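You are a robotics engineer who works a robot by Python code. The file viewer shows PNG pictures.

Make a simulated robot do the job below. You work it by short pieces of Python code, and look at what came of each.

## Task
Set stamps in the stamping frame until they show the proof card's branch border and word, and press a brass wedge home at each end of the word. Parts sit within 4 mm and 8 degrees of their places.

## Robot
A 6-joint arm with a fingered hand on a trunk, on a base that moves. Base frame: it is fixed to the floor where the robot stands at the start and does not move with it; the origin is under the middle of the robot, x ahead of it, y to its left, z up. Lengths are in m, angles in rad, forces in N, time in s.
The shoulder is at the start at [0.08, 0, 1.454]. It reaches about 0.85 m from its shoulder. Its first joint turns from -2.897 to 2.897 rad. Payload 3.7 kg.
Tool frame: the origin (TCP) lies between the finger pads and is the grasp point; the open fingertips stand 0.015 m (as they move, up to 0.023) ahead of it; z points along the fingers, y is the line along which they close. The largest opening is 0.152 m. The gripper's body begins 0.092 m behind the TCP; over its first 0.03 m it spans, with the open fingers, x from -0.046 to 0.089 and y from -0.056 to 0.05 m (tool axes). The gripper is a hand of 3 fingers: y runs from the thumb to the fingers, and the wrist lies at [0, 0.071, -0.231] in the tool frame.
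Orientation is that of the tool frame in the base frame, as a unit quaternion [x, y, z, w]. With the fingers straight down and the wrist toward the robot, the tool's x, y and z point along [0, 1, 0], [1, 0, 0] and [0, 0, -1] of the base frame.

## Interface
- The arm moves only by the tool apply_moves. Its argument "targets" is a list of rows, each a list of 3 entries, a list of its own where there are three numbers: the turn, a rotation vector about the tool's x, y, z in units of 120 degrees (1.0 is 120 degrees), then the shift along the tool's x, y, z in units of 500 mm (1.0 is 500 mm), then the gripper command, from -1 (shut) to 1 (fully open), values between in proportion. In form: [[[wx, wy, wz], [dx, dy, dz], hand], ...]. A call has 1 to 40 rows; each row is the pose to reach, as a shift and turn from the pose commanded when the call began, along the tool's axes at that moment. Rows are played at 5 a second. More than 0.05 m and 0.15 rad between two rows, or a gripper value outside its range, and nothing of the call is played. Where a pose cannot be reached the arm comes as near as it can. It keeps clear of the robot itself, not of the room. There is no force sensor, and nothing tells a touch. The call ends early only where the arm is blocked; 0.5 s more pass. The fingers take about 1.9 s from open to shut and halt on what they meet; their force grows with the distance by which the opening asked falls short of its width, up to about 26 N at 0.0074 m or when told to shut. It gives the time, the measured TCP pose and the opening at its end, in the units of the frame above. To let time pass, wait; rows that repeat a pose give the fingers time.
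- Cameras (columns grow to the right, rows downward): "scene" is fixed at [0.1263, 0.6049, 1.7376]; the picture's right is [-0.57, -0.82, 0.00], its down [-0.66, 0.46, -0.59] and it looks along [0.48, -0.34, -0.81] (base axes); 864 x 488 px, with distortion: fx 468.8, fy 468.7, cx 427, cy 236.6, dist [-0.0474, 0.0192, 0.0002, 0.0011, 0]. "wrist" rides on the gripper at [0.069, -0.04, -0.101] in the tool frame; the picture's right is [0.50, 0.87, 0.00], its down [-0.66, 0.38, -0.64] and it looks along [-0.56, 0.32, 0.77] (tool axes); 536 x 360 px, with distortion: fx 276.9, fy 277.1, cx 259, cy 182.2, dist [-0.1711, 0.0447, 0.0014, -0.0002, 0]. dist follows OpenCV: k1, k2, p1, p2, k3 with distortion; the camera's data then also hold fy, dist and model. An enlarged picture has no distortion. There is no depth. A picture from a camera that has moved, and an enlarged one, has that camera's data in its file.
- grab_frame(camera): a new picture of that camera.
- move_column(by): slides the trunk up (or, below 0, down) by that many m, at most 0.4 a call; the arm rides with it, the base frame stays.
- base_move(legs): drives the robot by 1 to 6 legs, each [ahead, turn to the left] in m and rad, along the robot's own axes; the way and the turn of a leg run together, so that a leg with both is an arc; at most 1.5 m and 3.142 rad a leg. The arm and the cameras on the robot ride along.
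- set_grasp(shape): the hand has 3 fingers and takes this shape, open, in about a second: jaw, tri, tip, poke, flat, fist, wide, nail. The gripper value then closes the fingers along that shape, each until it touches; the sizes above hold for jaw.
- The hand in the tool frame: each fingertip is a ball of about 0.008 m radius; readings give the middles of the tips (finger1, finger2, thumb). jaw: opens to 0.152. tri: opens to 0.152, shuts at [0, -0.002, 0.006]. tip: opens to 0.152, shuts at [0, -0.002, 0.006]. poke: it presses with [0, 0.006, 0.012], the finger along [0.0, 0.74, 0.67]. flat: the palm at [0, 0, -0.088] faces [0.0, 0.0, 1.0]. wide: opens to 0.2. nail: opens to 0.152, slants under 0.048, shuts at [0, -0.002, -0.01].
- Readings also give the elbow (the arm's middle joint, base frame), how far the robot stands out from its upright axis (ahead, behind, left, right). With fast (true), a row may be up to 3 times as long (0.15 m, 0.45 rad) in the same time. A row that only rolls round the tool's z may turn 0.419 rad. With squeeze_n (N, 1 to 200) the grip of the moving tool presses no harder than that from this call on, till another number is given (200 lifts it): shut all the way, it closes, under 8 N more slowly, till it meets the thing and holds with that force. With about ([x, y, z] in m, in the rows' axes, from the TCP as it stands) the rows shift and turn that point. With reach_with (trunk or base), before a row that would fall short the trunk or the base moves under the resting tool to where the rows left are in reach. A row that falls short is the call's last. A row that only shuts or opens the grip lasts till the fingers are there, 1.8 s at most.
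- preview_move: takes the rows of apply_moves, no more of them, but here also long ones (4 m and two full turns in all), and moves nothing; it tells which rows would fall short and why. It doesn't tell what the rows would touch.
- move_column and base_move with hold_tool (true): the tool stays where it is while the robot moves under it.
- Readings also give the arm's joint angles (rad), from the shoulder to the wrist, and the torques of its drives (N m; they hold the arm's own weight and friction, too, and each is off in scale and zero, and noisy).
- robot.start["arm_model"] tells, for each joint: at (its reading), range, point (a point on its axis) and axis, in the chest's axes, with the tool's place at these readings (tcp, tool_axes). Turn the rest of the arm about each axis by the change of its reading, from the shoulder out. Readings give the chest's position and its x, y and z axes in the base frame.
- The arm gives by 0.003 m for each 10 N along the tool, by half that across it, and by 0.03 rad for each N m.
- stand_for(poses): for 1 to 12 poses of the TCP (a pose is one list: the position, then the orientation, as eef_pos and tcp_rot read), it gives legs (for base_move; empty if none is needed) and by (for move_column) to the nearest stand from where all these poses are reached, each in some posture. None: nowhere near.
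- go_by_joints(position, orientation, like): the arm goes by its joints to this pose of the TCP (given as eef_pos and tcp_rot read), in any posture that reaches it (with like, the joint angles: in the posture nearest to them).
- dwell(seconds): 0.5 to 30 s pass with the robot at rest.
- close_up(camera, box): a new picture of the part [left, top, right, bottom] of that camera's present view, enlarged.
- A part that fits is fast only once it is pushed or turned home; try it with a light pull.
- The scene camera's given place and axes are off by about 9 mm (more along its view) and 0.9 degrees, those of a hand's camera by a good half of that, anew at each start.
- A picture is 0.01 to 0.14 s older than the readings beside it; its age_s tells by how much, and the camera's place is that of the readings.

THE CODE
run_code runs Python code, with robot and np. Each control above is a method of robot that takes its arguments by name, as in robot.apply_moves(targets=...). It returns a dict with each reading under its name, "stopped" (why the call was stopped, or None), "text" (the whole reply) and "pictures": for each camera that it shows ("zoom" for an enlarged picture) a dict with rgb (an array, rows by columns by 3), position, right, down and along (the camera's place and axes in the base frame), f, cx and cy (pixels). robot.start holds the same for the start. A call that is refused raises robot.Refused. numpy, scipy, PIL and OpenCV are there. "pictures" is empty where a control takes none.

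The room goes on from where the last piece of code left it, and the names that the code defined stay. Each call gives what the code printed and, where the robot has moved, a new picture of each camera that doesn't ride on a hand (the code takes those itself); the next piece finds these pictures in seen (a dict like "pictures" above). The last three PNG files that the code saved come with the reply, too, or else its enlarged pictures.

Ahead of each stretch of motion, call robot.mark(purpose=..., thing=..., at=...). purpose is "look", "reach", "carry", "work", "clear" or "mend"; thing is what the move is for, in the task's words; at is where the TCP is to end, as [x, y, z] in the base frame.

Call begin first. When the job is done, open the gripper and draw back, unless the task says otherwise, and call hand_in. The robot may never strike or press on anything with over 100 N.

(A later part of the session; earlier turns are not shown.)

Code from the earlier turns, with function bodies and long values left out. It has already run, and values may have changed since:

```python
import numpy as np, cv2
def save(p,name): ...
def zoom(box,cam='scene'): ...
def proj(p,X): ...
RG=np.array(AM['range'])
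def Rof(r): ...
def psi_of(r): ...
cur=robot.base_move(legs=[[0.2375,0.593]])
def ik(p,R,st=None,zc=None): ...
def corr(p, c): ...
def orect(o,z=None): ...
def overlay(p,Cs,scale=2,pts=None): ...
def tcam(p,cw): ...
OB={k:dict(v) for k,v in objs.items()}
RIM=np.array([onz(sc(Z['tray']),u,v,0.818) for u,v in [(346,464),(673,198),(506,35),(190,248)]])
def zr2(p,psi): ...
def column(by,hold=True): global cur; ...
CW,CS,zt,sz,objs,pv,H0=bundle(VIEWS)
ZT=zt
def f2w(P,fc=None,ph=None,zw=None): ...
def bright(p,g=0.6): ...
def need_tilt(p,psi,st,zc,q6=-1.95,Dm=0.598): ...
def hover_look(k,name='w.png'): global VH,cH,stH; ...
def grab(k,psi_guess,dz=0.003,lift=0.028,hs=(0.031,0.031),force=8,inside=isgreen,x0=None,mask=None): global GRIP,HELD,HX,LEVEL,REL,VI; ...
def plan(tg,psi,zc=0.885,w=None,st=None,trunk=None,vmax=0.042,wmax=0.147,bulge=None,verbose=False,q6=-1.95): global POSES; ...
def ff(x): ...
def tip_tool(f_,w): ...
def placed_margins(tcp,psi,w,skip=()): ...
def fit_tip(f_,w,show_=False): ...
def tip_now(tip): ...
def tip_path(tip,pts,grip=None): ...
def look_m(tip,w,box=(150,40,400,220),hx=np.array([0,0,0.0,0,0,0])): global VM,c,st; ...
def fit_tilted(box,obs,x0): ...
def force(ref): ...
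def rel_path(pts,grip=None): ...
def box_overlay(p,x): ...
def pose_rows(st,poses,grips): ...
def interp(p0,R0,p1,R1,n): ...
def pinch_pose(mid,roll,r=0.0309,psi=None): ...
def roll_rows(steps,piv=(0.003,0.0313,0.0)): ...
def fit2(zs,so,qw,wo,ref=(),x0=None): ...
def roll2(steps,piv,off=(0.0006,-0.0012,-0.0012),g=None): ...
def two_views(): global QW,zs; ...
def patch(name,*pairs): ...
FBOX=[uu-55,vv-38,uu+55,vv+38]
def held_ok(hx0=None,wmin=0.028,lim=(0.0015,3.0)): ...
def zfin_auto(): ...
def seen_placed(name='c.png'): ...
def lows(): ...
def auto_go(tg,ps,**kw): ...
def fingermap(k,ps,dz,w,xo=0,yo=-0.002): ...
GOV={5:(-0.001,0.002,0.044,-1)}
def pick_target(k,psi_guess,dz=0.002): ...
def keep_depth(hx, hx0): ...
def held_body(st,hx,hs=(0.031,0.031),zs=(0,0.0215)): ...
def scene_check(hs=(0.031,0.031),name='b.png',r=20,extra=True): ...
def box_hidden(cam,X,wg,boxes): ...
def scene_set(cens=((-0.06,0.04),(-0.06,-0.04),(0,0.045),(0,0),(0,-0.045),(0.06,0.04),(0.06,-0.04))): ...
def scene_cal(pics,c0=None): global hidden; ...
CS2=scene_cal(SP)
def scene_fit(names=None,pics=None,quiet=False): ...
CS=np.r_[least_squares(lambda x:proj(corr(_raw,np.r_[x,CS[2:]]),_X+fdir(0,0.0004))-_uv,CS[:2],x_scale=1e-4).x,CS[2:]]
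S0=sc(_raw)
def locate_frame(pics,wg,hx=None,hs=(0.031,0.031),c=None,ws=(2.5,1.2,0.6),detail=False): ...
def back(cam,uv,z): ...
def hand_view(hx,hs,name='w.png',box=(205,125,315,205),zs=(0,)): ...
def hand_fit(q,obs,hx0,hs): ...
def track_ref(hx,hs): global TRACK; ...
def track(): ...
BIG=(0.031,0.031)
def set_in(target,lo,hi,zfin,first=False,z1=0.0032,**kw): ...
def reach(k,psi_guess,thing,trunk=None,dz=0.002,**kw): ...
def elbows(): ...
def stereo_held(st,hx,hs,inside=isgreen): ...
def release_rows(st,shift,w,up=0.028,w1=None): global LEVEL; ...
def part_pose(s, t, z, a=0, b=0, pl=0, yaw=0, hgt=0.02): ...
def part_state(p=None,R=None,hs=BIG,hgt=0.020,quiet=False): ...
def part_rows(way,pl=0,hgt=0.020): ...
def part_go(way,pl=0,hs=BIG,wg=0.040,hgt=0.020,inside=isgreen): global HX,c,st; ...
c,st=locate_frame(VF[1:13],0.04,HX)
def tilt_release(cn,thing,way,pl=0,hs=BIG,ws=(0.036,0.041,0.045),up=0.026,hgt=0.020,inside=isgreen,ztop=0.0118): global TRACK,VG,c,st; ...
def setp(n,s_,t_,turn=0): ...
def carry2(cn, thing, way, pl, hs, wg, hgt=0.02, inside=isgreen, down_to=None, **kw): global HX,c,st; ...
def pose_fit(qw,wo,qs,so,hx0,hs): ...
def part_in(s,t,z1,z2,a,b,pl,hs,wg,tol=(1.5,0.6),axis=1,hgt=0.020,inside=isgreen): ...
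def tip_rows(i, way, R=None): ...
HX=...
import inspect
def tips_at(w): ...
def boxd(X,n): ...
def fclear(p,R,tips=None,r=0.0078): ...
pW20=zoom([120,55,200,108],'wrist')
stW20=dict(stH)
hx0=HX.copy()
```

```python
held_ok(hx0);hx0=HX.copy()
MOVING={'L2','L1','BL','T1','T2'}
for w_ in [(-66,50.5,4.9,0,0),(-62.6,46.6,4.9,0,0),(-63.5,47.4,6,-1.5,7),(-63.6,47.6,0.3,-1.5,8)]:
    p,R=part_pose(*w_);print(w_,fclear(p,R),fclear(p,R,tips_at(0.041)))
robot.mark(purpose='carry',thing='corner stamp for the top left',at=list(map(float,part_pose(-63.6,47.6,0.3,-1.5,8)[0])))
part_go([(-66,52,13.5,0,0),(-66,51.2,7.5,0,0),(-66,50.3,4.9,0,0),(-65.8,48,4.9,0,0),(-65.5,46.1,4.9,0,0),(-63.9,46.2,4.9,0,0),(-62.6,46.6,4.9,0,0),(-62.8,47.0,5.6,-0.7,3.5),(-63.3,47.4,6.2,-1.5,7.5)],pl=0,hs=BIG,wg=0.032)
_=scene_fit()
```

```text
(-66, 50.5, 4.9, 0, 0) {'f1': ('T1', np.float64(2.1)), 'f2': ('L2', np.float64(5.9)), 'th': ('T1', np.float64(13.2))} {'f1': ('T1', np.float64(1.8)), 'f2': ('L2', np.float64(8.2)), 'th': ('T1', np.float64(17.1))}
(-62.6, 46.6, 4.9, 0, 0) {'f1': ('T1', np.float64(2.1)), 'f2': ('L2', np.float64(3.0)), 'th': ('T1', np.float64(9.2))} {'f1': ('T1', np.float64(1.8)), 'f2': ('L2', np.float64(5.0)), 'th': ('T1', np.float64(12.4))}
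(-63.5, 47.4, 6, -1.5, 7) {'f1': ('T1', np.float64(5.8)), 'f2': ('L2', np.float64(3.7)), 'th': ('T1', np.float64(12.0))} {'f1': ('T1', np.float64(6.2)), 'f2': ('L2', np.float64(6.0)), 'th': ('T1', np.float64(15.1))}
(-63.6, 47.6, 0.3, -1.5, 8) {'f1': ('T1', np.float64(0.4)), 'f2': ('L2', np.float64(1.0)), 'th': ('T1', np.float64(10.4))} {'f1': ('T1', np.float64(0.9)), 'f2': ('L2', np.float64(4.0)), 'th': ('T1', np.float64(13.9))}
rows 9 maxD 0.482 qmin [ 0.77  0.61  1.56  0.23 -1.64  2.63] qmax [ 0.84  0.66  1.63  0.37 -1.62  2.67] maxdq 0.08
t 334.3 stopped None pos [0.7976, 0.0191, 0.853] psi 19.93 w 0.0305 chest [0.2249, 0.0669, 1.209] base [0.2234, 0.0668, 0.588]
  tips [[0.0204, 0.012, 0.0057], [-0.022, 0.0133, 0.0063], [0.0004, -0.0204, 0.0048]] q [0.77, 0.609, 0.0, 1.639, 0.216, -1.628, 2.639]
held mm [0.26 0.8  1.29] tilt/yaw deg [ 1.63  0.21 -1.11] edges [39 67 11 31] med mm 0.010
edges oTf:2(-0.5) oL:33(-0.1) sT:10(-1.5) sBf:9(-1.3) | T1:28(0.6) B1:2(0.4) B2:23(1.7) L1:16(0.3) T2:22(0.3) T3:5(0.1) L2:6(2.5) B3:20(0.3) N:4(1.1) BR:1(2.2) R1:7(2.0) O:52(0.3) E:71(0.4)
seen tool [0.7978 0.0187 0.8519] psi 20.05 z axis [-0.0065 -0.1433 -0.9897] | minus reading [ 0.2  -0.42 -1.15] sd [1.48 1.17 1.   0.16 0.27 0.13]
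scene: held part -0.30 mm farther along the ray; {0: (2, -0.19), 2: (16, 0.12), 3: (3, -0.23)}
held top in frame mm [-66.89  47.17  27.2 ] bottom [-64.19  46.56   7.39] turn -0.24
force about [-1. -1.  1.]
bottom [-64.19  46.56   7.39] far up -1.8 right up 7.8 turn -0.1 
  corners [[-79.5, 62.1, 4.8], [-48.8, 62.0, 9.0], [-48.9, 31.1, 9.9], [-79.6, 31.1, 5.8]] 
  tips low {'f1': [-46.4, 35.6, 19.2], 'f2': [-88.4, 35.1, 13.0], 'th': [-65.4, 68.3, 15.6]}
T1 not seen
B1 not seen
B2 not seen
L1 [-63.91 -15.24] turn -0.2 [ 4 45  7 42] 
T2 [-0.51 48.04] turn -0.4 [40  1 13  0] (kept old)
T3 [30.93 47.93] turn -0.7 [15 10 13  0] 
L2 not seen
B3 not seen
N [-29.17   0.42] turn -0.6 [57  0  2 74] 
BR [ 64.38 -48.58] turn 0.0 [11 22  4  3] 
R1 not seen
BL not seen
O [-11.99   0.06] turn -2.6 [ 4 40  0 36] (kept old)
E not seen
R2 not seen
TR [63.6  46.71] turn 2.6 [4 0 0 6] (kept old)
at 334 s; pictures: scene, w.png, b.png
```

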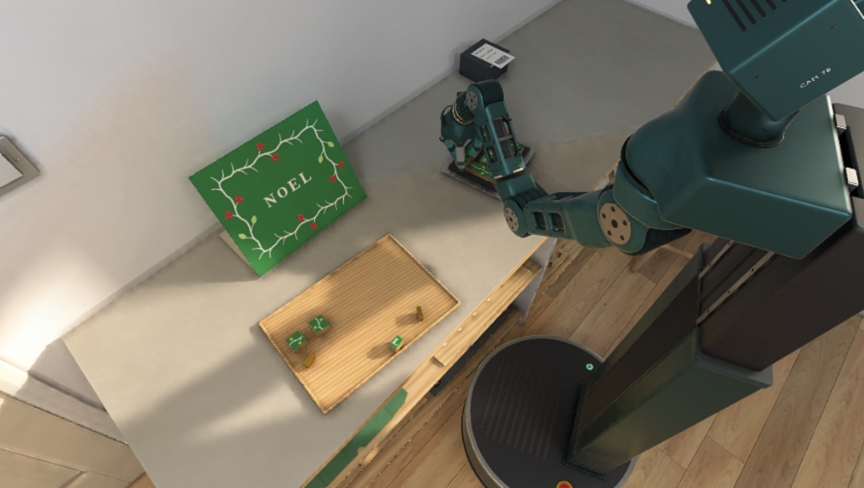

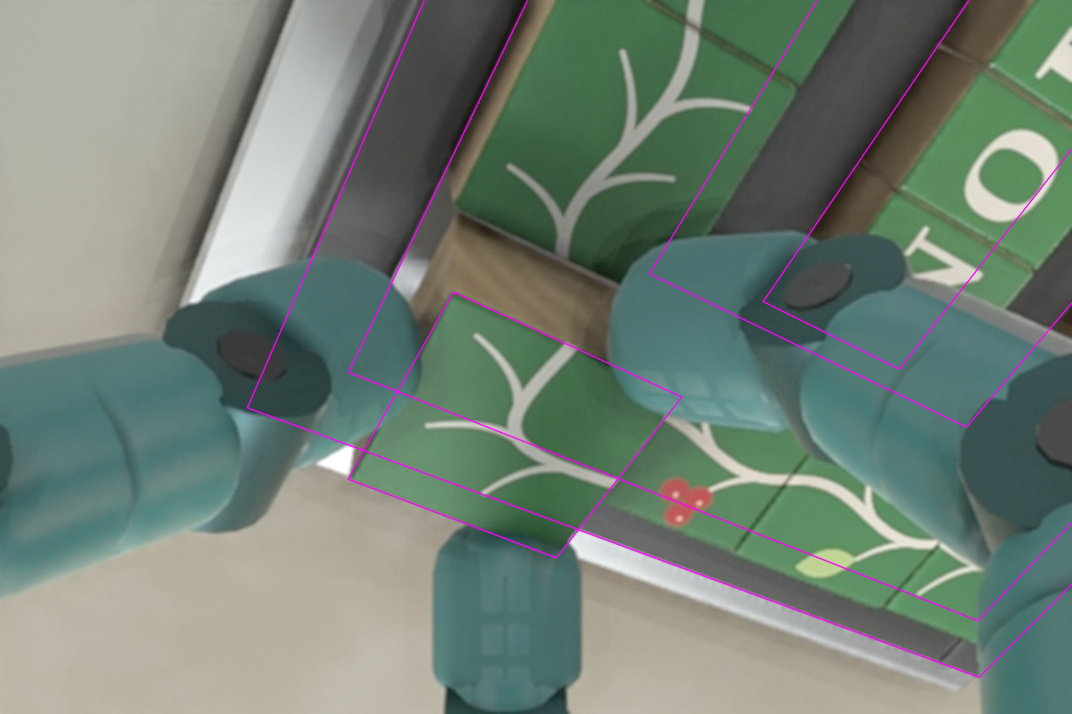

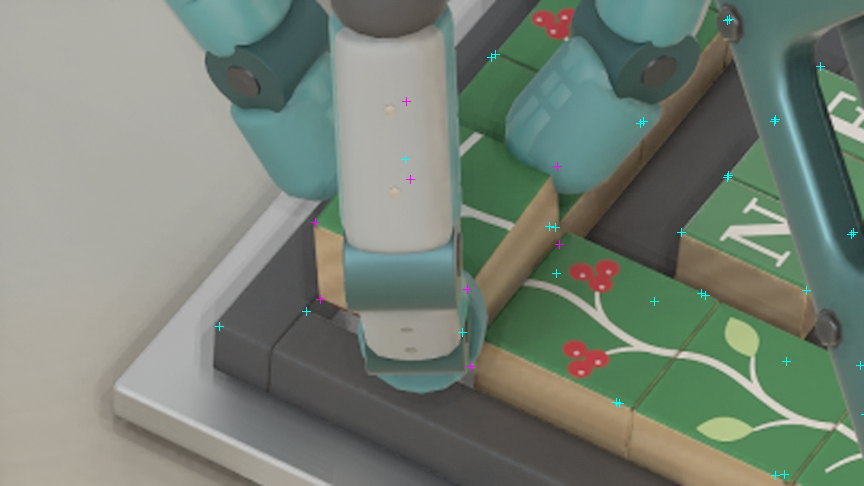

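```python
held_ok(hx0);hx0=HX.copy()
setp('L2',-64.0,15.8,0.2);setp('T1',-31.6,48.0,0.2);setp('T2',-0.4,48.0,0);setp('T3',30.7,47.9,0);setp('L1',-63.9,-15.3,0)
MOVING={'BL'}
way=[(-63.3,47.6,5,-1.8,7.8),(-63.3,47.6,2.4,-1.8,7.8),(-63.4,47.6,0.6,-1.8,7.8)]
for w_ in way:
    p,R=part_pose(*w_);print(w_,fclear(p,R),fclear(p,R,tips_at(0.041)))
part_go(way,pl=0,hs=BIG,wg=0.032)
print(fclear(np.array(st['eef_pos']),Rof(st)))
```

```text
(-63.3, 47.6, 5, -1.8, 7.8) {'f1': ('T1', np.float64(4.7)), 'f2': ('L2', np.float64(3.4)), 'th': ('T1', np.float64(12.7))} {'f1': ('T1', np.float64(5.2)), 'f2': ('L2', np.float64(5.8)), 'th': ('T1', np.float64(15.8))}
(-63.3, 47.6, 2.4, -1.8, 7.8) {'f1': ('T1', np.float64(2.1)), 'f2': ('L2', np.float64(2.2)), 'th': ('T1', np.float64(11.7))} {'f1': ('T1', np.float64(2.6)), 'f2': ('L2', np.float64(4.8)), 'th': ('T1', np.float64(15.1))}
(-63.4, 47.6, 0.6, -1.8, 7.8) {'f1': ('T1', np.float64(0.3)), 'f2': ('L2', np.float64(1.7)), 'th': ('T1', np.float64(11.3))} {'f1': ('T1', np.float64(0.8)), 'f2': ('L2', np.float64(4.5)), 'th': ('T1', np.float64(14.9))}
rows 3 maxD 0.470 qmin [ 0.77  0.6   1.62  0.22 -1.61  2.63] qmax [ 0.77  0.61  1.63  0.22 -1.6   2.63] maxdq 0.01
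t 335.4 stopped None pos [0.8007, 0.0184, 0.8471] psi 19.94 w 0.0307 chest [0.2248, 0.0672, 1.209] base [0.2234, 0.0668, 0.588]
  tips [[0.0204, 0.012, 0.0057], [-0.022, 0.0133, 0.0063], [0.0004, -0.0204, 0.0048]] q [0.771, 0.606, 0.0, 1.62, 0.218, -1.607, 2.634]
held mm [0.13 0.93 1.55] tilt/yaw deg [ 1.34  0.27 -1.23] edges [39 67  9 31] med mm 0.011
edges oL:26(-0.2) sT:10(-1.4) sBf:6(-1.2) | T1:39(0.8) B2:20(1.4) L1:10(0.2) T2:24(0.4) T3:7(0.3) L2:16(2.2) B3:22(0.5) N:2(0.5) R1:8(1.7) O:52(0.3) E:78(0.4)
seen tool [0.7993 0.0179 0.8453] psi 20.08 z axis [-0.0085 -0.1449 -0.9894] | minus reading [-1.44 -0.53 -1.81] sd [1.24 1.18 0.79 0.15 0.2  0.13]
scene: held part 0.20 mm farther along the ray; {0: (2, -0.17), 1: (1, 0.01), 2: (16, 0.06), 3: (3, -0.15)}
held top in frame mm [-65.65  48.11  20.47] bottom [-62.92  47.35   0.67] turn -0.13
force about [ 0. -0. -1.]
bottom [-62.92  47.35   0.67] far up -2.2 right up 7.9 turn 0.0 
  corners [[-78.2, 62.8, -2.0], [-47.5, 62.9, 2.2], [-47.6, 31.9, 3.4], [-78.3, 31.8, -0.9]] 
  tips low {'f1': [-45.1, 36.6, 12.6], 'f2': [-87.1, 36.1, 6.5], 'th': [-64.2, 69.4, 9.0]}
{'f1': ('T1', np.float64(0.5)), 'f2': ('L2', np.float64(1.4)), 'th': ('T1', np.float64(10.8))}
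at 335 s; pictures: scene, w.png, b.png
```

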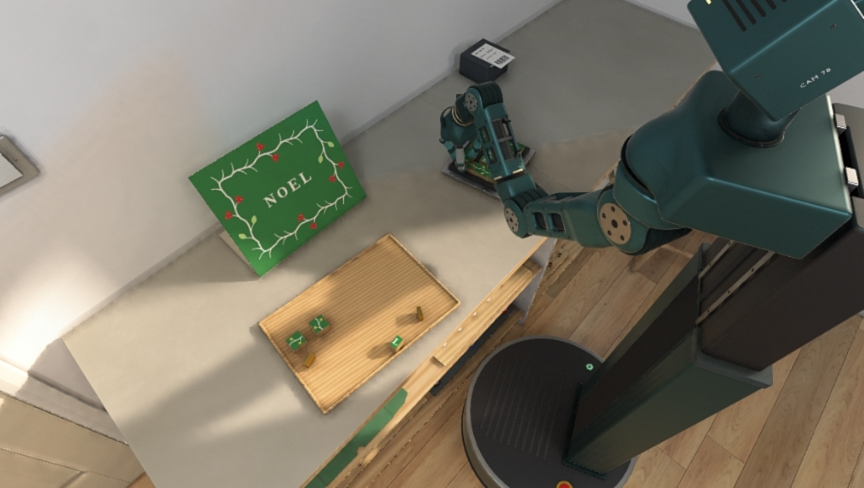

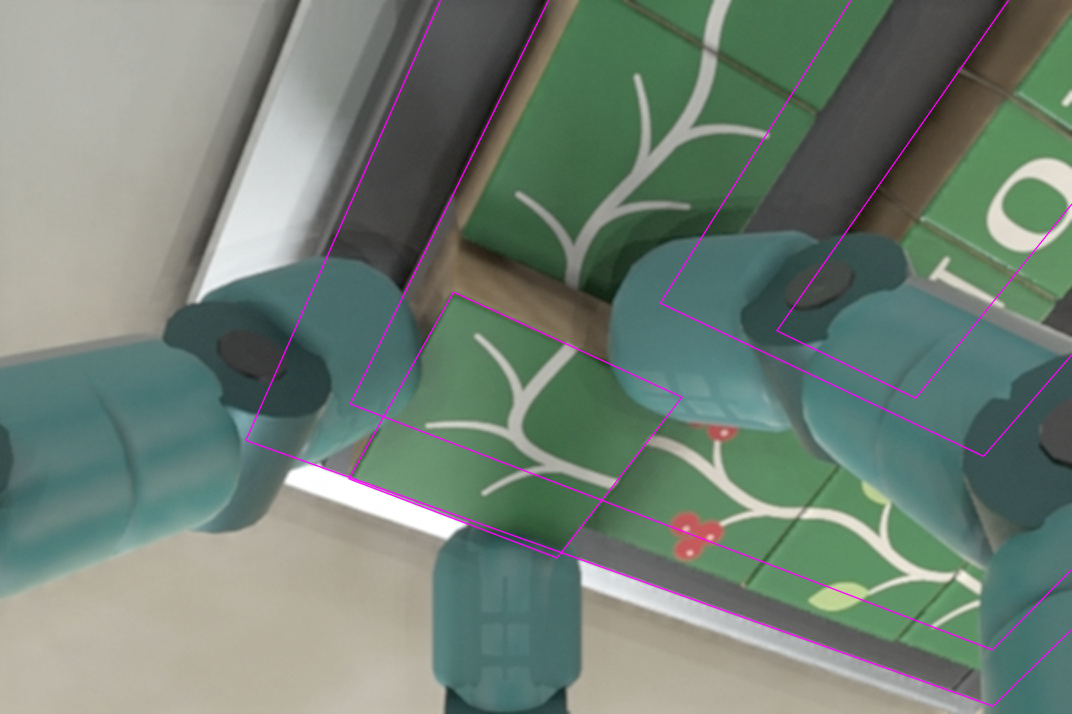

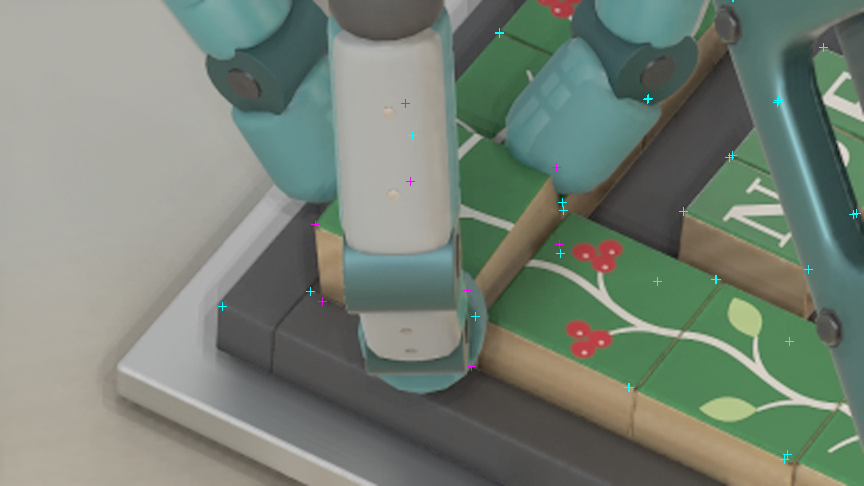

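```python
held_ok(hx0)
MOVING=set()
tilt_release('TL','corner stamp for the top left',[(-63.7,47.9,0.5,-2.2,7.9)],pl=0,hs=BIG,ws=(0.037,0.041,0.045))
_=scene_fit()
```

```text
t 338.0 stopped None pos [0.8, 0.018, 0.8749] psi 21.60 w 0.0437 chest [0.2247, 0.0671, 1.209] base [0.2234, 0.0668, 0.588]
  tips [[0.0257, 0.0155, 0.0064], [-0.0273, 0.0147, 0.0065], [-0.0001, -0.0314, 0.0065]] q [0.846, 0.663, 0.0, 1.623, 0.396, -1.684, 2.672]
edges oL:50(-0.3) sT:9(-1.8) sBf:8(-0.4) | T1:45(0.3) B2:26(1.2) L1:9(0.4) T2:22(0.3) T3:5(0.2) L2:12(2.2) B3:20(0.7) N:6(0.8) BR:1(2.7) R1:8(1.4) BL:2(2.5) O:46(0.2) E:52(0.5)
seen tool [0.7994 0.0185 0.874 ] psi 21.58 z axis [ 0.0014 -0.0012 -1.    ] | minus reading [-0.62  0.47 -0.88] sd [1.37 1.3  0.83 0.2  0.24 0.16]
fit 0.7974 0.0152 z 0.8346 ang 20.67 edges [70 53 26 82] med mm 0.056
TL placed at mm [-63.87  46.61] turn -1.0 free fit [-63.95  46.58  11.65]
T1 not seen
B1 [-32.68 -47.98] turn -0.0 [ 5  0  0 56] (kept old)
B2 not seen
L1 [-63.87 -16.13] turn -0.1 [ 2 57  3 42] (kept old)
T2 not seen
T3 [31.22 47.81] turn -0.4 [ 9 15 50  0] 
L2 [-63.6   15.28] turn -0.0 [ 4 63  5 36] 
B3 not seen
N [-29.16   0.12] turn -0.6 [58  0 84 75] 
BR not seen
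R1 [ 63.94 -16.9 ] turn 0.6 [ 0  0  0 12] (kept old)
BL [-63.29 -48.37] turn -0.1 [ 3  2 20 25] 
O not seen
E [ 4.77 -0.16] turn -0.7 [81 59  0 84] 
R2 not seen
TR not seen
TL [-63.91  46.84] turn -0.7 [14  9 34 26]
at 338 s; pictures: scene, rel.png, b.png
```

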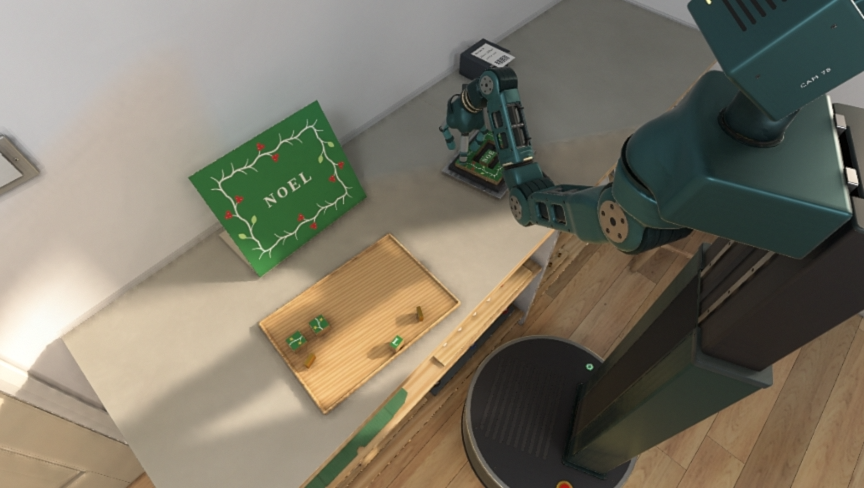

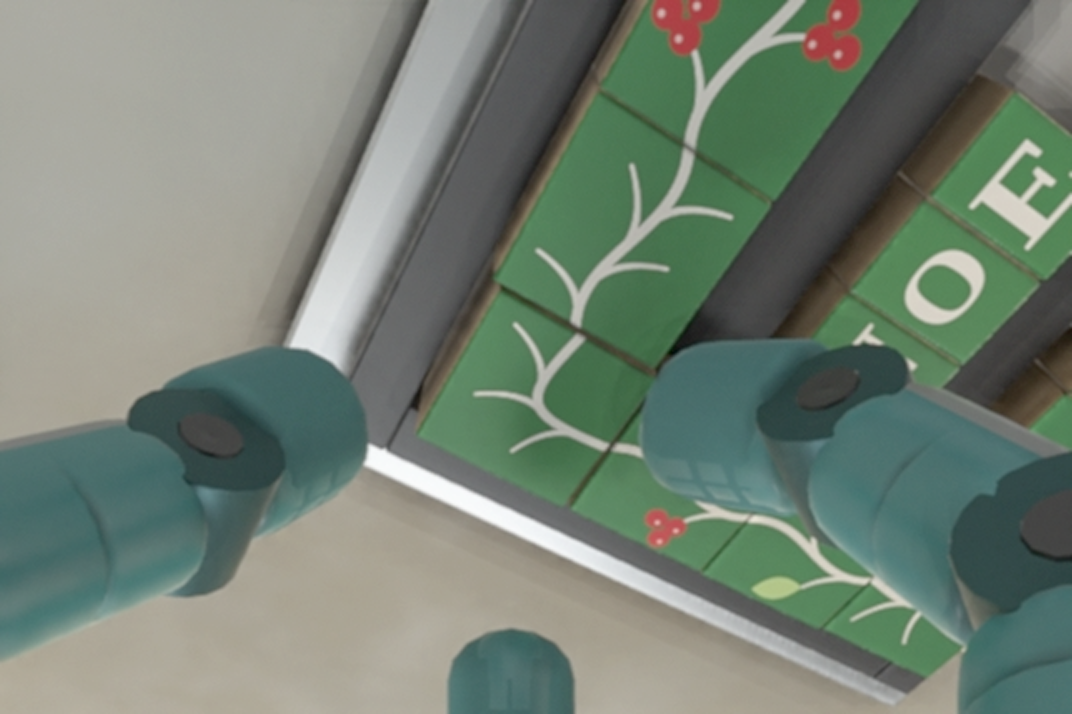

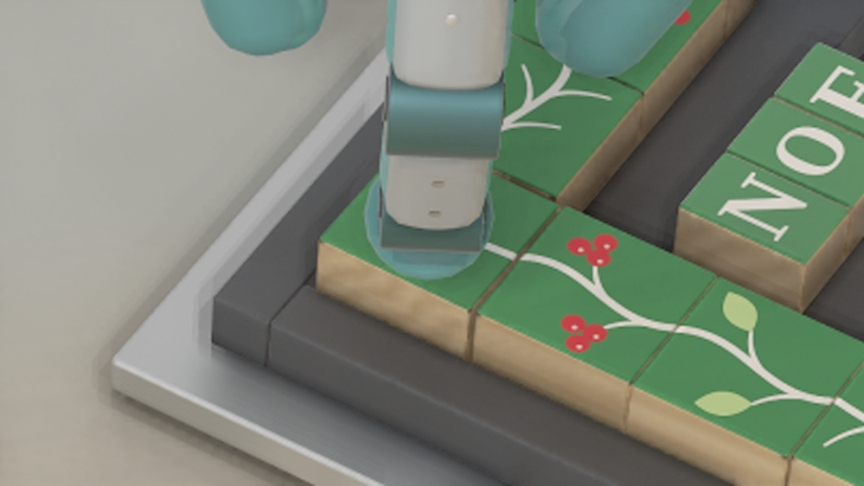

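```python
setp('L2',-63.7,15.3,0);setp('L1',-63.9,-16.0,0);setp('BL',-63.4,-47.6,-0.5);setp('T1',-31.4,48,0);setp('T2',-0.2,48,0);setp('T3',31.1,47.9,0)
o=OB[19];pL=np.array([o['x'],o['y'],ZT+0.0035])
for ps in [198.6,-71.4,18.6,108.6]:
    e=np.array([np.cos(np.radians(ps)),np.sin(np.radians(ps)),0])
    print(ps,zr2(pL+0.01*e,ps),zr2(pL+0.01*e+[0,0,0.022],ps),[round(float(np.degrees(need_tilt(pL+0.01*e+[0,0,0.022],ps,cur,zc))),1) for zc in (1.40,1.43,1.46,1.478)])
pS=f2w(np.array([0.0255,0,0.021]))
for ps in [21.6,-68.4,111.6,201.6]: print('slot',ps,zr2(pS,ps))
print(zr2(np.array(cur['eef_pos']),21.6))
for k,pss in [(20,(118.3,28.3,-61.7,208.3)),(21,(70.2,-19.8,160.2,-109.8))]:
    o=OB[k]
    for ps in pss: print(k,ps,zr2(np.array([o['x'],o['y'],ZT+0.003]),ps),zr2(np.array([o['x'],o['y'],ZT+0.025]),ps))
for s_ in (-39,39):
    for ps in [21.6,-68.4,111.6,201.6]: print('wedge',s_,ps,zr2(f2w(np.array([s_*1e-3,0,0.021])),ps))
```

```text
198.6 ((np.float64(1.48), np.float64(1.48)), 1) ((np.float64(1.48), np.float64(1.48)), 1) [25.0, 18.0, 8.0, 0.0]
-71.4 ((np.float64(1.47), np.float64(1.48)), -1) ((np.float64(1.47), np.float64(1.48)), -1) [22.0, 14.0, 1.0, 0.0]
18.6 ((np.float64(1.22), np.float64(1.48)), -1) ((np.float64(1.22), np.float64(1.48)), -1) [0.0, 0.0, 0.0, 0.0]
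108.6 ((np.float64(1.23), np.float64(1.48)), 1) ((np.float64(1.23), np.float64(1.48)), 1) [0.0, 0.0, 0.0, 0.0]
slot 21.6 ((np.float64(1.1), np.float64(1.41)), 1)
slot -68.4 ((np.float64(1.1), np.float64(1.4)), -1)
slot 111.6 (None, 0)
slot 201.6 (None, 0)
((np.float64(1.1), np.float64(1.44)), 1)
20 118.3 ((np.float64(1.1), np.float64(1.37)), 1) ((np.float64(1.1), np.float64(1.37)), 1)
20 28.3 ((np.float64(1.1), np.float64(1.4)), -1) ((np.float64(1.1), np.float64(1.4)), -1)
20 -61.7 (None, 0) (None, 0)
20 208.3 (None, 0) (None, 0)
21 70.2 ((np.float64(1.22), np.float64(1.48)), 1) ((np.float64(1.22), np.float64(1.48)), 1)
21 -19.8 ((np.float64(1.31), np.float64(1.48)), -1) ((np.float64(1.31), np.float64(1.48)), -1)
21 160.2 ((np.float64(1.45), np.float64(1.48)), 1) ((np.float64(1.45), np.float64(1.48)), 1)
21 -109.8 (None, 0) (None, 0)
wedge -39 21.6 ((np.float64(1.12), np.float64(1.47)), 1)
wedge -39 -68.4 ((np.float64(1.15), np.float64(1.45)), -1)
wedge -39 111.6 (None, 0)
wedge -39 201.6 (None, 0)
wedge 39 21.6 ((np.float64(1.1), np.float64(1.4)), 1)
wedge 39 -68.4 ((np.float64(1.1), np.float64(1.39)), -1)
wedge 39 111.6 (None, 0)
wedge 39 201.6 (None, 0)
at 338 s; pictures: none, as the robot has not moved
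```

```python
print({k:(v if k!='rgb' else v.shape) for k,v in pW20.items()})
im=cv2.resize(bright(pW20,0.7)['rgb'],None,fx=2,fy=2,interpolation=cv2.INTER_CUBIC);save(im,'a.png')
for k,nm in [(20,'b.png'),(21,'c.png')]:
    o=OB[k];uu,vv=proj(S0,np.array([[o['x'],o['y'],ZT-0.011]]))[0]
    globals()['pS%d'%k]=zoom([uu-16,vv-12,uu+16,vv+12]);save(bright(globals()['pS%d'%k],0.7),nm)
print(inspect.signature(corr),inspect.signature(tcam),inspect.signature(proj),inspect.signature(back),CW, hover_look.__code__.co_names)
print(stW20['eef_pos'])
```

```text
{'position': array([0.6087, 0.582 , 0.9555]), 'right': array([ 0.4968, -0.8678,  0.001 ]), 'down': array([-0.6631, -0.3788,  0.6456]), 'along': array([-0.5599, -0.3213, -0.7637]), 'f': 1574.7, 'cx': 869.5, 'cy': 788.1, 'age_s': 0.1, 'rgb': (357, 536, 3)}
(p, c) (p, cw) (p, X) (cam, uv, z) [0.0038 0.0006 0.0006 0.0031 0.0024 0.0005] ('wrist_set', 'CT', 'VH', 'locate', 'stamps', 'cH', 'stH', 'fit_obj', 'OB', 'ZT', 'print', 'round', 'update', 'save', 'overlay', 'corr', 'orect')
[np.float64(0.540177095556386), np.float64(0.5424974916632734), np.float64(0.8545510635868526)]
at 338 s; pictures: a.png, b.png, c.png
```

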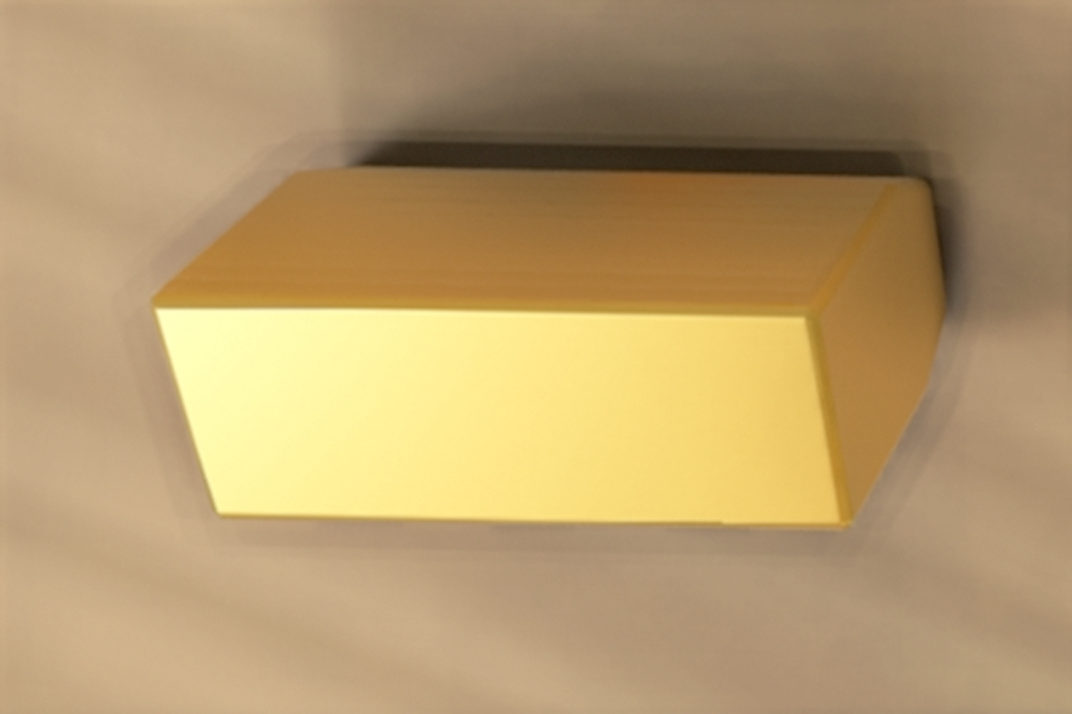

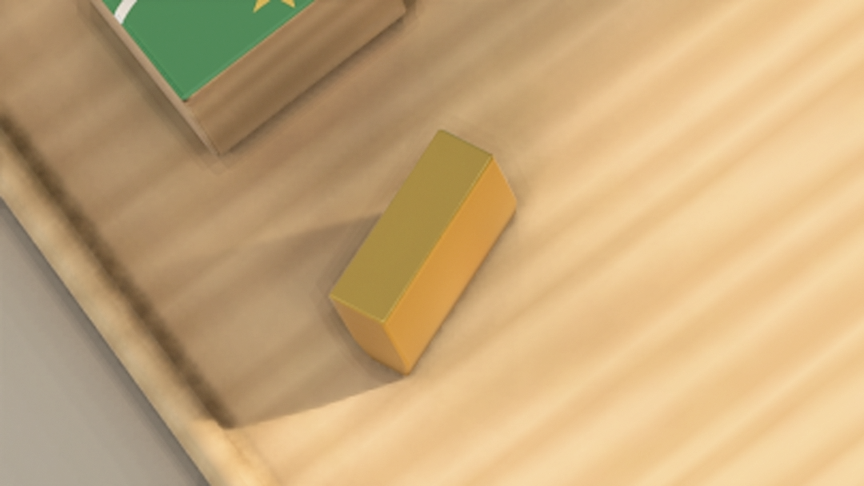

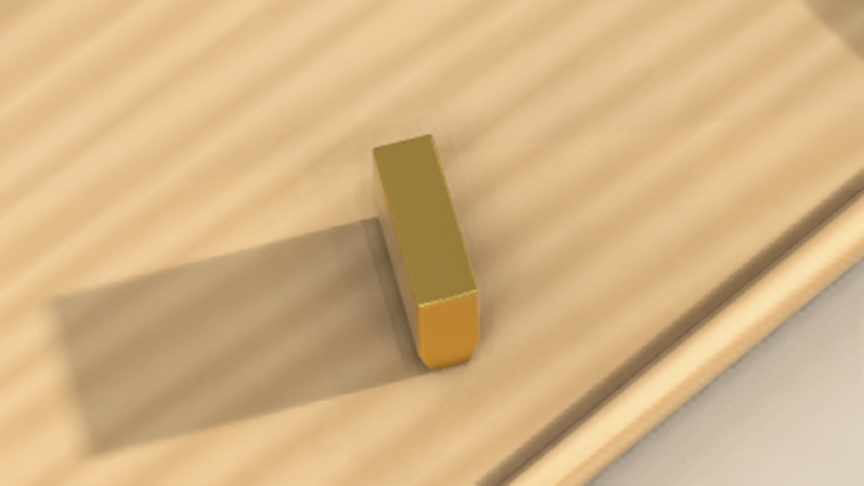

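```python
def ray(p,uv):
    d=p['along']+p['right']*(uv[0]-p['cx'])/p['f']+p['down']*(uv[1]-p['cy'])/p['f'];return np.array(p['position']),d/np.linalg.norm(d)
def tri(rs):
    A_=sum(np.eye(3)-np.outer(d,d) for o,d in rs);b_=sum((np.eye(3)-np.outer(d,d))@o for o,d in rs);X=np.linalg.solve(A_,b_)
    return X,max(np.linalg.norm(np.cross(X-o,d)) for o,d in rs)
def onz(p,uv,z):
    o,d=ray(p,uv);return o+d*(z-o[2])/d[2]
qw=corr(pW20,cH);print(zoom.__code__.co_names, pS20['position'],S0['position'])
wc=[(815,316),(851,526),(218,517),(152,305)];sc=[(441,129),(494,154),(385,322),(330,296)]
Xs=[]
for a_,b_ in zip(wc,sc):
    X_,e_=tri([ray(qw,((a_[0]-.5)/2,(a_[1]-.5)/2)),ray(pS20,b_)]);Xs.append(X_);print(np.round(X_,4),round(e_*1e3,2))
print([round(np.linalg.norm(Xs[i]-Xs[(i+1)%4])*1e3,2) for i in range(4)])
for z in (ZT,ZT+0.002,ZT+0.004):
    Xs=[onz(qw,((a_[0]-.5)/2,(a_[1]-.5)/2),z) for a_ in wc];X2=[onz(pS20,b_,z) for b_ in sc]
    print(z,[round(np.linalg.norm(Xs[i]-Xs[(i+1)%4])*1e3,2) for i in range(4)],[round(np.linalg.norm(X2[i]-X2[(i+1)%4])*1e3,2) for i in range(4)],np.round((np.mean(Xs,0)-np.mean(X2,0))*1e3,2))
```

```text
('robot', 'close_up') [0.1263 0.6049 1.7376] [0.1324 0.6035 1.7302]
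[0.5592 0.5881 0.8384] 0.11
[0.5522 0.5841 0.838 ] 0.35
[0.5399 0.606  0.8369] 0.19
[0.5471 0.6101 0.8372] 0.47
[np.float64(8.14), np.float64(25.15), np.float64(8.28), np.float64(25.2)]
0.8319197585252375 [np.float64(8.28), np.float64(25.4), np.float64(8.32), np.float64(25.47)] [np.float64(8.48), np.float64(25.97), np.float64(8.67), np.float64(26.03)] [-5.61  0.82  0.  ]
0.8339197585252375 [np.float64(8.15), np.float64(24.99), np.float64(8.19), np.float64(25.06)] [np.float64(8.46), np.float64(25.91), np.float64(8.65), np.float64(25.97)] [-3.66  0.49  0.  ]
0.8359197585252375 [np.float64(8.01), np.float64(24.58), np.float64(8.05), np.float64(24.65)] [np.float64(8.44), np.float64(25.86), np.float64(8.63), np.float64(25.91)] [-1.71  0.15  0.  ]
at 338 s; pictures: none, as the robot has not moved
```

```python
def sfix(p):
    q=dict(p);q.update({k:S0[k] for k in ('position','right','down','along')});return q
print(CS,CS2, corr(pS20,CS)['position'],corr(pS20,CS)['along'],S0['along'])
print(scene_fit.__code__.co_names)
qs=sfix(pS20)
Xs=[]
for a_,b_ in zip(wc,sc):
    X_,e_=tri([ray(qw,((a_[0]-.5)/2,(a_[1]-.5)/2)),ray(qs,b_)]);Xs.append(X_);print(np.round(X_,4),round(e_*1e3,2))
print([round(np.linalg.norm(Xs[i]-Xs[(i+1)%4])*1e3,2) for i in range(4)])
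for z in (ZT-0.002,ZT-0.001,ZT):
    Xs=[onz(qw,((a_[0]-.5)/2,(a_[1]-.5)/2),z) for a_ in wc];X2=[onz(qs,b_,z) for b_ in sc]
    print(z,[round(np.linalg.norm(Xs[i]-Xs[(i+1)%4])*1e3,2) for i in range(4)],[round(np.linalg.norm(X2[i]-X2[(i+1)%4])*1e3,2) for i in range(4)],np.round((np.mean(Xs,0)-np.mean(X2,0))*1e3,2),np.mean(Xs,0))
# end face of wedge 21
q21=sfix(pS21);c21=[(373,149),(432,133),(477,290),(419,306)];T21=[onz(q21,b_,ZT) for b_ in c21]
print([round(np.linalg.norm(T21[i]-T21[(i+1)%4])*1e3,2) for i in range(4)],np.mean(T21,0))
n_=(T21[2]+T21[3]-T21[0]-T21[1]);n_/=np.linalg.norm(n_);m_=(T21[2]+T21[3])/2;e_=np.cross([0,0,1],n_)
for uv in [(479,340),(471,361),(430,371),(420,355)]:
    o_,d_=ray(q21,uv);X_=o_+d_*((m_-o_)@n_)/(d_@n_);print(uv,round((X_-m_)@e_*1e3,2),round((X_-m_)[2]*1e3,2))
```

```text
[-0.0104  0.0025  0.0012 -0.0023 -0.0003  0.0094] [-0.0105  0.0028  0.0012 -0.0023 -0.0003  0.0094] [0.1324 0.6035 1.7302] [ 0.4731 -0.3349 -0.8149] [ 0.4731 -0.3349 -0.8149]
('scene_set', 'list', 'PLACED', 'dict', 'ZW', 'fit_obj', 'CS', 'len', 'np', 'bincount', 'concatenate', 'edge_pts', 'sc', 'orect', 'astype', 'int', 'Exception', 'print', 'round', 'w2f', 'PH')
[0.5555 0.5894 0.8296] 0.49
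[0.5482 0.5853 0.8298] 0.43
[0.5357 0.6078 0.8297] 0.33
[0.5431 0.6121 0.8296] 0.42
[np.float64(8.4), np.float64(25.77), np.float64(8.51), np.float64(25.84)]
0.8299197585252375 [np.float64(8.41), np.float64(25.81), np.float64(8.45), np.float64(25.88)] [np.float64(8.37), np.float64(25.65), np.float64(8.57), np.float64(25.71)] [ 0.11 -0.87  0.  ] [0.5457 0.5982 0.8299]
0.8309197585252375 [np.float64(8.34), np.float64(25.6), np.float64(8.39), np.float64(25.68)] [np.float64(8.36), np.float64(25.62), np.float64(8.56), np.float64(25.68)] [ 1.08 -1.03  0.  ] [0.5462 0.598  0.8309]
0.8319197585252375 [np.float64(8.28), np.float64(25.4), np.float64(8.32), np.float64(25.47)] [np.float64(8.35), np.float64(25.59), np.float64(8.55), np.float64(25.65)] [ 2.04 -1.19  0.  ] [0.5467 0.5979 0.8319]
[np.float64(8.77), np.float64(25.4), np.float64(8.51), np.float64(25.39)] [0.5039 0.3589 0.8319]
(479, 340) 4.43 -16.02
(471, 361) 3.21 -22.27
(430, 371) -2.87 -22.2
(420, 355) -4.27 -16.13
at 338 s; pictures: none, as the robot has not moved
```

```python
print(ik(np.array(cur['eef_pos']),Rof(cur),cur,1.478))
for yo in [0.0085,0.010,0.011]:
    for w in [0.036,0.038,0.040]:
        print(yo,w,fingermap(19,198.6,0.0035,w,0,yo))
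GOV[19]=(0,0.010,0.038,0)
g,ps,wo=pick_target(19,198.6,0.0035)
rg=plan(g+[0,0,0.022],ps,zc=0.882,w=wo,trunk=1.478);print(len(rg[0]));lows()
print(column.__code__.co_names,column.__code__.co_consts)
print(RG)
```

```text
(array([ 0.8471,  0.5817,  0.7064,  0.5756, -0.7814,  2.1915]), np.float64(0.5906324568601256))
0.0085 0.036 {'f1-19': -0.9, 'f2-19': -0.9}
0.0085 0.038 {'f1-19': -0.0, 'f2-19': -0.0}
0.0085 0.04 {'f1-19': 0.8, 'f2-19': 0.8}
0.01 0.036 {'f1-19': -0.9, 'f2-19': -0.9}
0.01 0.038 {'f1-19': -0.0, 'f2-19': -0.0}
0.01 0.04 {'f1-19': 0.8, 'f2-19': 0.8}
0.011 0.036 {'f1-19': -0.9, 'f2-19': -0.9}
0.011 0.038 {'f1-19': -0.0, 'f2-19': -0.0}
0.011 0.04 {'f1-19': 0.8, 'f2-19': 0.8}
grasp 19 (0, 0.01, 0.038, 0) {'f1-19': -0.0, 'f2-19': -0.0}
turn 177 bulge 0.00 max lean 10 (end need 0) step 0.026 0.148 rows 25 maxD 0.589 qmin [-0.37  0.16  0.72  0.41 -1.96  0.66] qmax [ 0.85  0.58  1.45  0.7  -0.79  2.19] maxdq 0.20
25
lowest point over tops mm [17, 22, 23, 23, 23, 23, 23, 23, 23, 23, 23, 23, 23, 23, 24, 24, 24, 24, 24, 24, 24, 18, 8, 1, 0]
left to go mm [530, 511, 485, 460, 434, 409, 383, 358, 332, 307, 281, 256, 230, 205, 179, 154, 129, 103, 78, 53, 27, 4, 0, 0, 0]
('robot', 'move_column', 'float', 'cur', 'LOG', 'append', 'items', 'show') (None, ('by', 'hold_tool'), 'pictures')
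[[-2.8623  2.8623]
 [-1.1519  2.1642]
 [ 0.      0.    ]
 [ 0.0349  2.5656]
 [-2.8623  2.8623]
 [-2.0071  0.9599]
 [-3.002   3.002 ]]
at 338 s; pictures: none, as the robot has not moved
```

```python
print(RIM)
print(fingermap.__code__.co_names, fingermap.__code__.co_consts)
o=OB[19];uu,vv=proj(S0,np.array([[o['x'],o['y'],ZT-0.011]]))[0]
pz=zoom([uu-30,vv-18,uu+30,vv+18]);q=sfix(bright(pz,0.8))
e=np.array([np.cos(np.radians(198.6)),np.sin(np.radians(198.6)),0]);C0=np.array([o['x'],o['y'],0])
circ=lambda c_,z:np.array([[c_[0]+0.008*np.cos(a),c_[1]+0.008*np.sin(a),z] for a in np.linspace(0,2*np.pi,16,endpoint=False)])
th=C0+e*0.038
save(overlay(q,[circ(th,0.822),circ(th,0.8097),orect(o,ZT) if orect.__code__.co_argcount>1 else orect(o)],1),'a.png');print(th)
```

```text
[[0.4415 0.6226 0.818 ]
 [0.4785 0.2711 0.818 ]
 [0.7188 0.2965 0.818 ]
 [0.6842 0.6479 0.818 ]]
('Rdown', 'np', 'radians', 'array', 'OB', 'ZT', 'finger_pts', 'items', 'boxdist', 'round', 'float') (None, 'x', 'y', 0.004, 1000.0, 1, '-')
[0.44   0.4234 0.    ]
at 338 s; pictures: a.png
```

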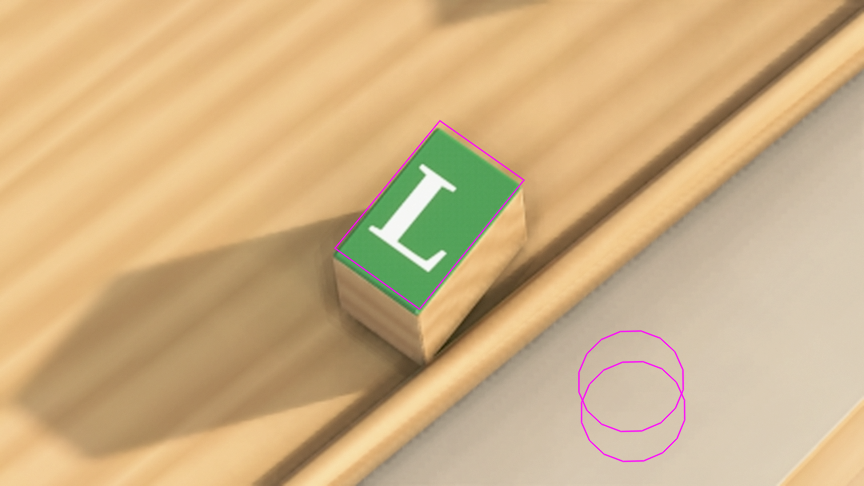

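```python
GOV[19]=(0,0.0095,0.040,0);TRACK=None
reach(19,198.6,'letter stamp L',trunk=1.478,dz=0.0035)
print(cur['eef_pos'],psi_of(cur),cur['grip_width'],cur['chest position'],cur['joint angles'])
```

```text
grasp 19 (0, 0.0095, 0.04, 0) {'f1-19': 0.8, 'f2-19': 0.8}
t 341.8 stopped None pos [0.7995, 0.0186, 1.1435] psi 21.60 w 0.0437 chest [0.2237, 0.0668, 1.4759] base [0.2234, 0.0668, 0.588]
  tips [[0.0257, 0.0155, 0.0064], [-0.0273, 0.0147, 0.0065], [-0.0001, -0.0314, 0.0065]] q [0.845, 0.667, 0.0, 1.618, 0.394, -1.684, 2.672]
turn 177 bulge 0.00 max lean 62 (end need 0) step 0.029 0.148 rows 42 maxD 0.573 qmin [-0.37 -0.16  0.92  0.4  -1.98  0.66] qmax [ 0.84  0.65  2.67  0.74 -1.68  2.66] maxdq 0.17
turn 177 bulge 0.00 max lean 62 (end need 0) step 0.038 0.192 rows 37 maxD 0.573 qmin [-0.37 -0.16  0.92  0.4  -1.97  0.66] qmax [ 0.84  0.65  2.67  0.73 -1.67  2.66] maxdq 0.18
lowest point over tops mm [285, 286, 286, 287, 289, 290, 293, 295, 295, 296, 297, 297, 298, 298, 299, 300, 289, 272, 256, 239, 223, 207, 190, 174, 158, 142, 126, 110, 94, 78, 63, 47, 32, 19, 9, 2, 0]
left to go mm [529, 508, 480, 450, 419, 388, 357, 325, 292, 259, 225, 191, 155, 119, 82, 45, 20, 13, 9, 6, 4, 2, 1, 1, 0, 0, 0, 0, 0, 0, 0, 0, 0, 0, 0, 0, 0]
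would fall short: row 10, 11, 12, 13, 14, 15, 16, 17, 18, 19 (row 10: joint 3 at its end (1 is at the shoulder); short by 0.01 m and 0.052 rad; another posture of the arm reaches the last pose; with reach_with the robot looks for a place from which the rows are in reach)
fingertips at the last pose, as now bent (base frame): [[0.473, 0.463, 0.853], [0.49, 0.413, 0.853], [0.438, 0.424, 0.853]]
Traceback (most recent call last):
  File "code203", line 2, in <module>
    reach(19,198.6,'letter stamp L',trunk=1.478,dz=0.0035)
    ~~~~~^^^^^^^^^^^^^^^^^^^^^^^^^^^^^^^^^^^^^^^^^^^^^^^^^
  File "code141", line 6, in reach
    auto_go(g+[0,0,0.022+max(0,-d)],ps,zc=max(0.882,0.856-d),w=wo,**kw)
    ~~~~~~~^^^^^^^^^^^^^^^^^^^^^^^^^^^^^^^^^^^^^^^^^^^^^^^^^^^^^^^^^^^^
  File "code113", line 5, in auto_go
    rg=plan(tg,ps,wmax=0.19,**kw);lows();return safe_go(rg,fast=True)
                                                ~~~~~~~^^^^^^^^^^^^^^
  File "code59", line 6, in safe_go
    if 'every row' not in t: print(t);raise RuntimeError('not in reach')
                                      ^^^^^^^^^^^^^^^^^^^^^^^^^^^^^^^^^^
RuntimeError: not in reach
at 342 s; pictures: scene
```

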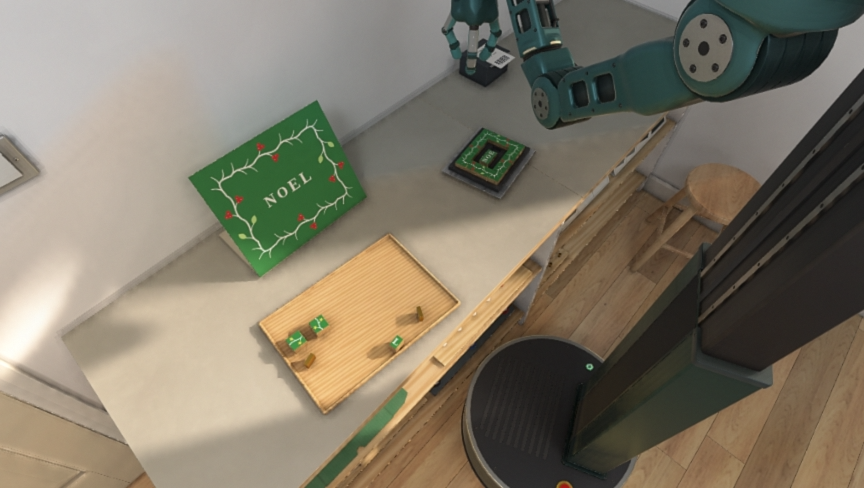

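```python
_=scene_fit()
save(bright(zoom(FBOX),0.7),'a.png')
for s_,nm in [(-0.040,'b.png'),(0.036,'c.png')]:
    uu,vv=proj(S0,f2w(np.array([s_,0,0.002]))[None])[0];save(bright(zoom([uu-15,vv-9,uu+15,vv+9]),0.55),nm)
```

```text
T1 not seen
B1 not seen
B2 not seen
L1 not seen
T2 not seen
T3 not seen
L2 not seen
B3 not seen
N not seen
BR not seen
R1 not seen
BL not seen
O not seen
E not seen
R2 not seen
TR not seen
TL not seen
at 342 s; pictures: a.png, b.png, c.png
```

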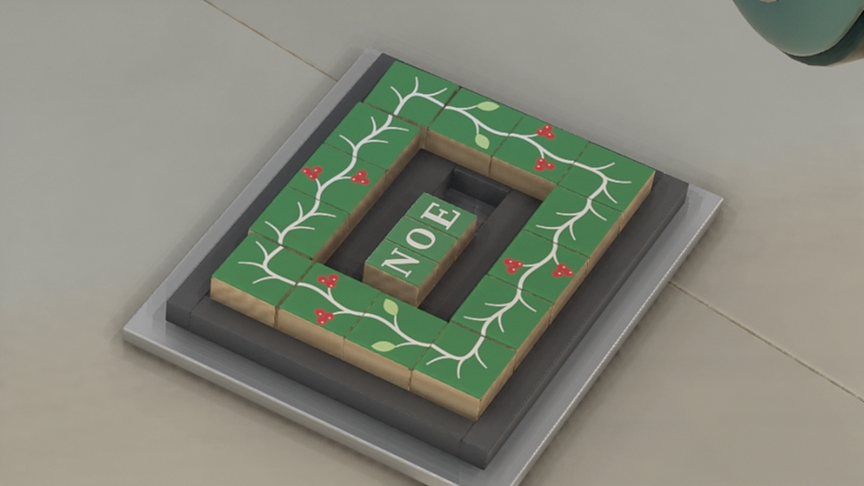

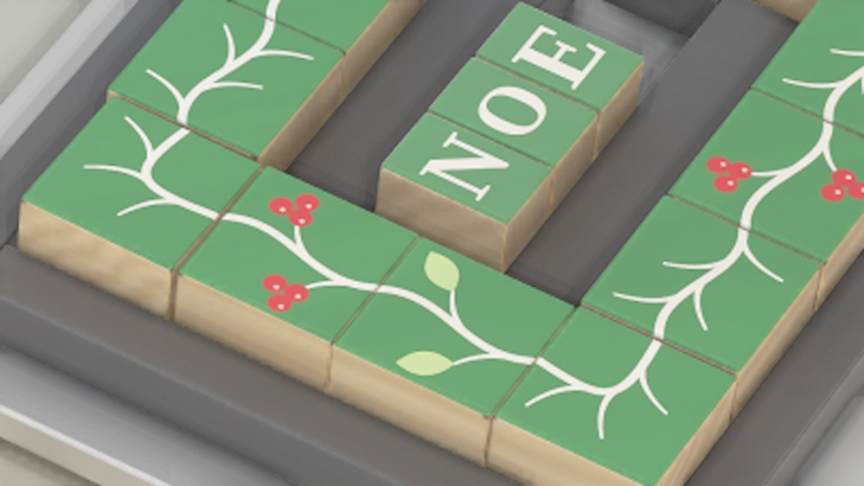

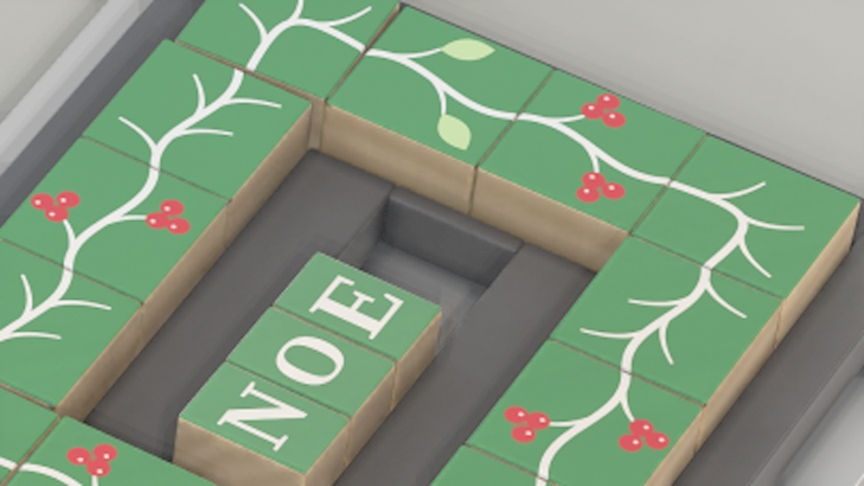

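```python
import dis,types
mine=set('names n o r p uu vv poses rows pv zc out sh g ps wo rg Rc ft tips_at boxd fclear s_ t_ z a b R hx0 w_ yo w way pL pS e pss im k nm ray tri onz qw wc sc Xs X_ e_ a_ b_ X2 sfix qs q21 c21 T21 n_ m_ uv o_ d_ pz q C0 circ th D'.split())
def gl(code):
    s={i.argval for i in dis.get_instructions(code) if i.opname in('LOAD_GLOBAL','LOAD_NAME')}
    for c_ in code.co_consts:
        if isinstance(c_,types.CodeType): s|=gl(c_)
    return s
for nm_,fn in list(globals().items()):
    if isinstance(fn,types.FunctionType) and fn.__code__.co_filename.startswith('code'):
        x_=gl(fn.__code__)&mine
        if x_: print(nm_,fn.__code__.co_filename,x_)
dis.dis(scene_check.__code__,depth=0) if False else None
```

```text
onz code199 {'ray'}
height code9 {'onz'}
pdist code26 {'ray'}
hand_res code27 {'ray'}
fF code48 {'sc'}
ff code79 {'sc'}
fit2 code95 {'sc'}
seen_placed code109 {'sc'}
scene_check code119 {'sc'}
scene_fit code127 {'sc'}
back code130 {'ray'}
stereo_held code144 {'sc'}
fclear code185 {'boxd'}
at 342 s; pictures: none, as the robot has not moved
```

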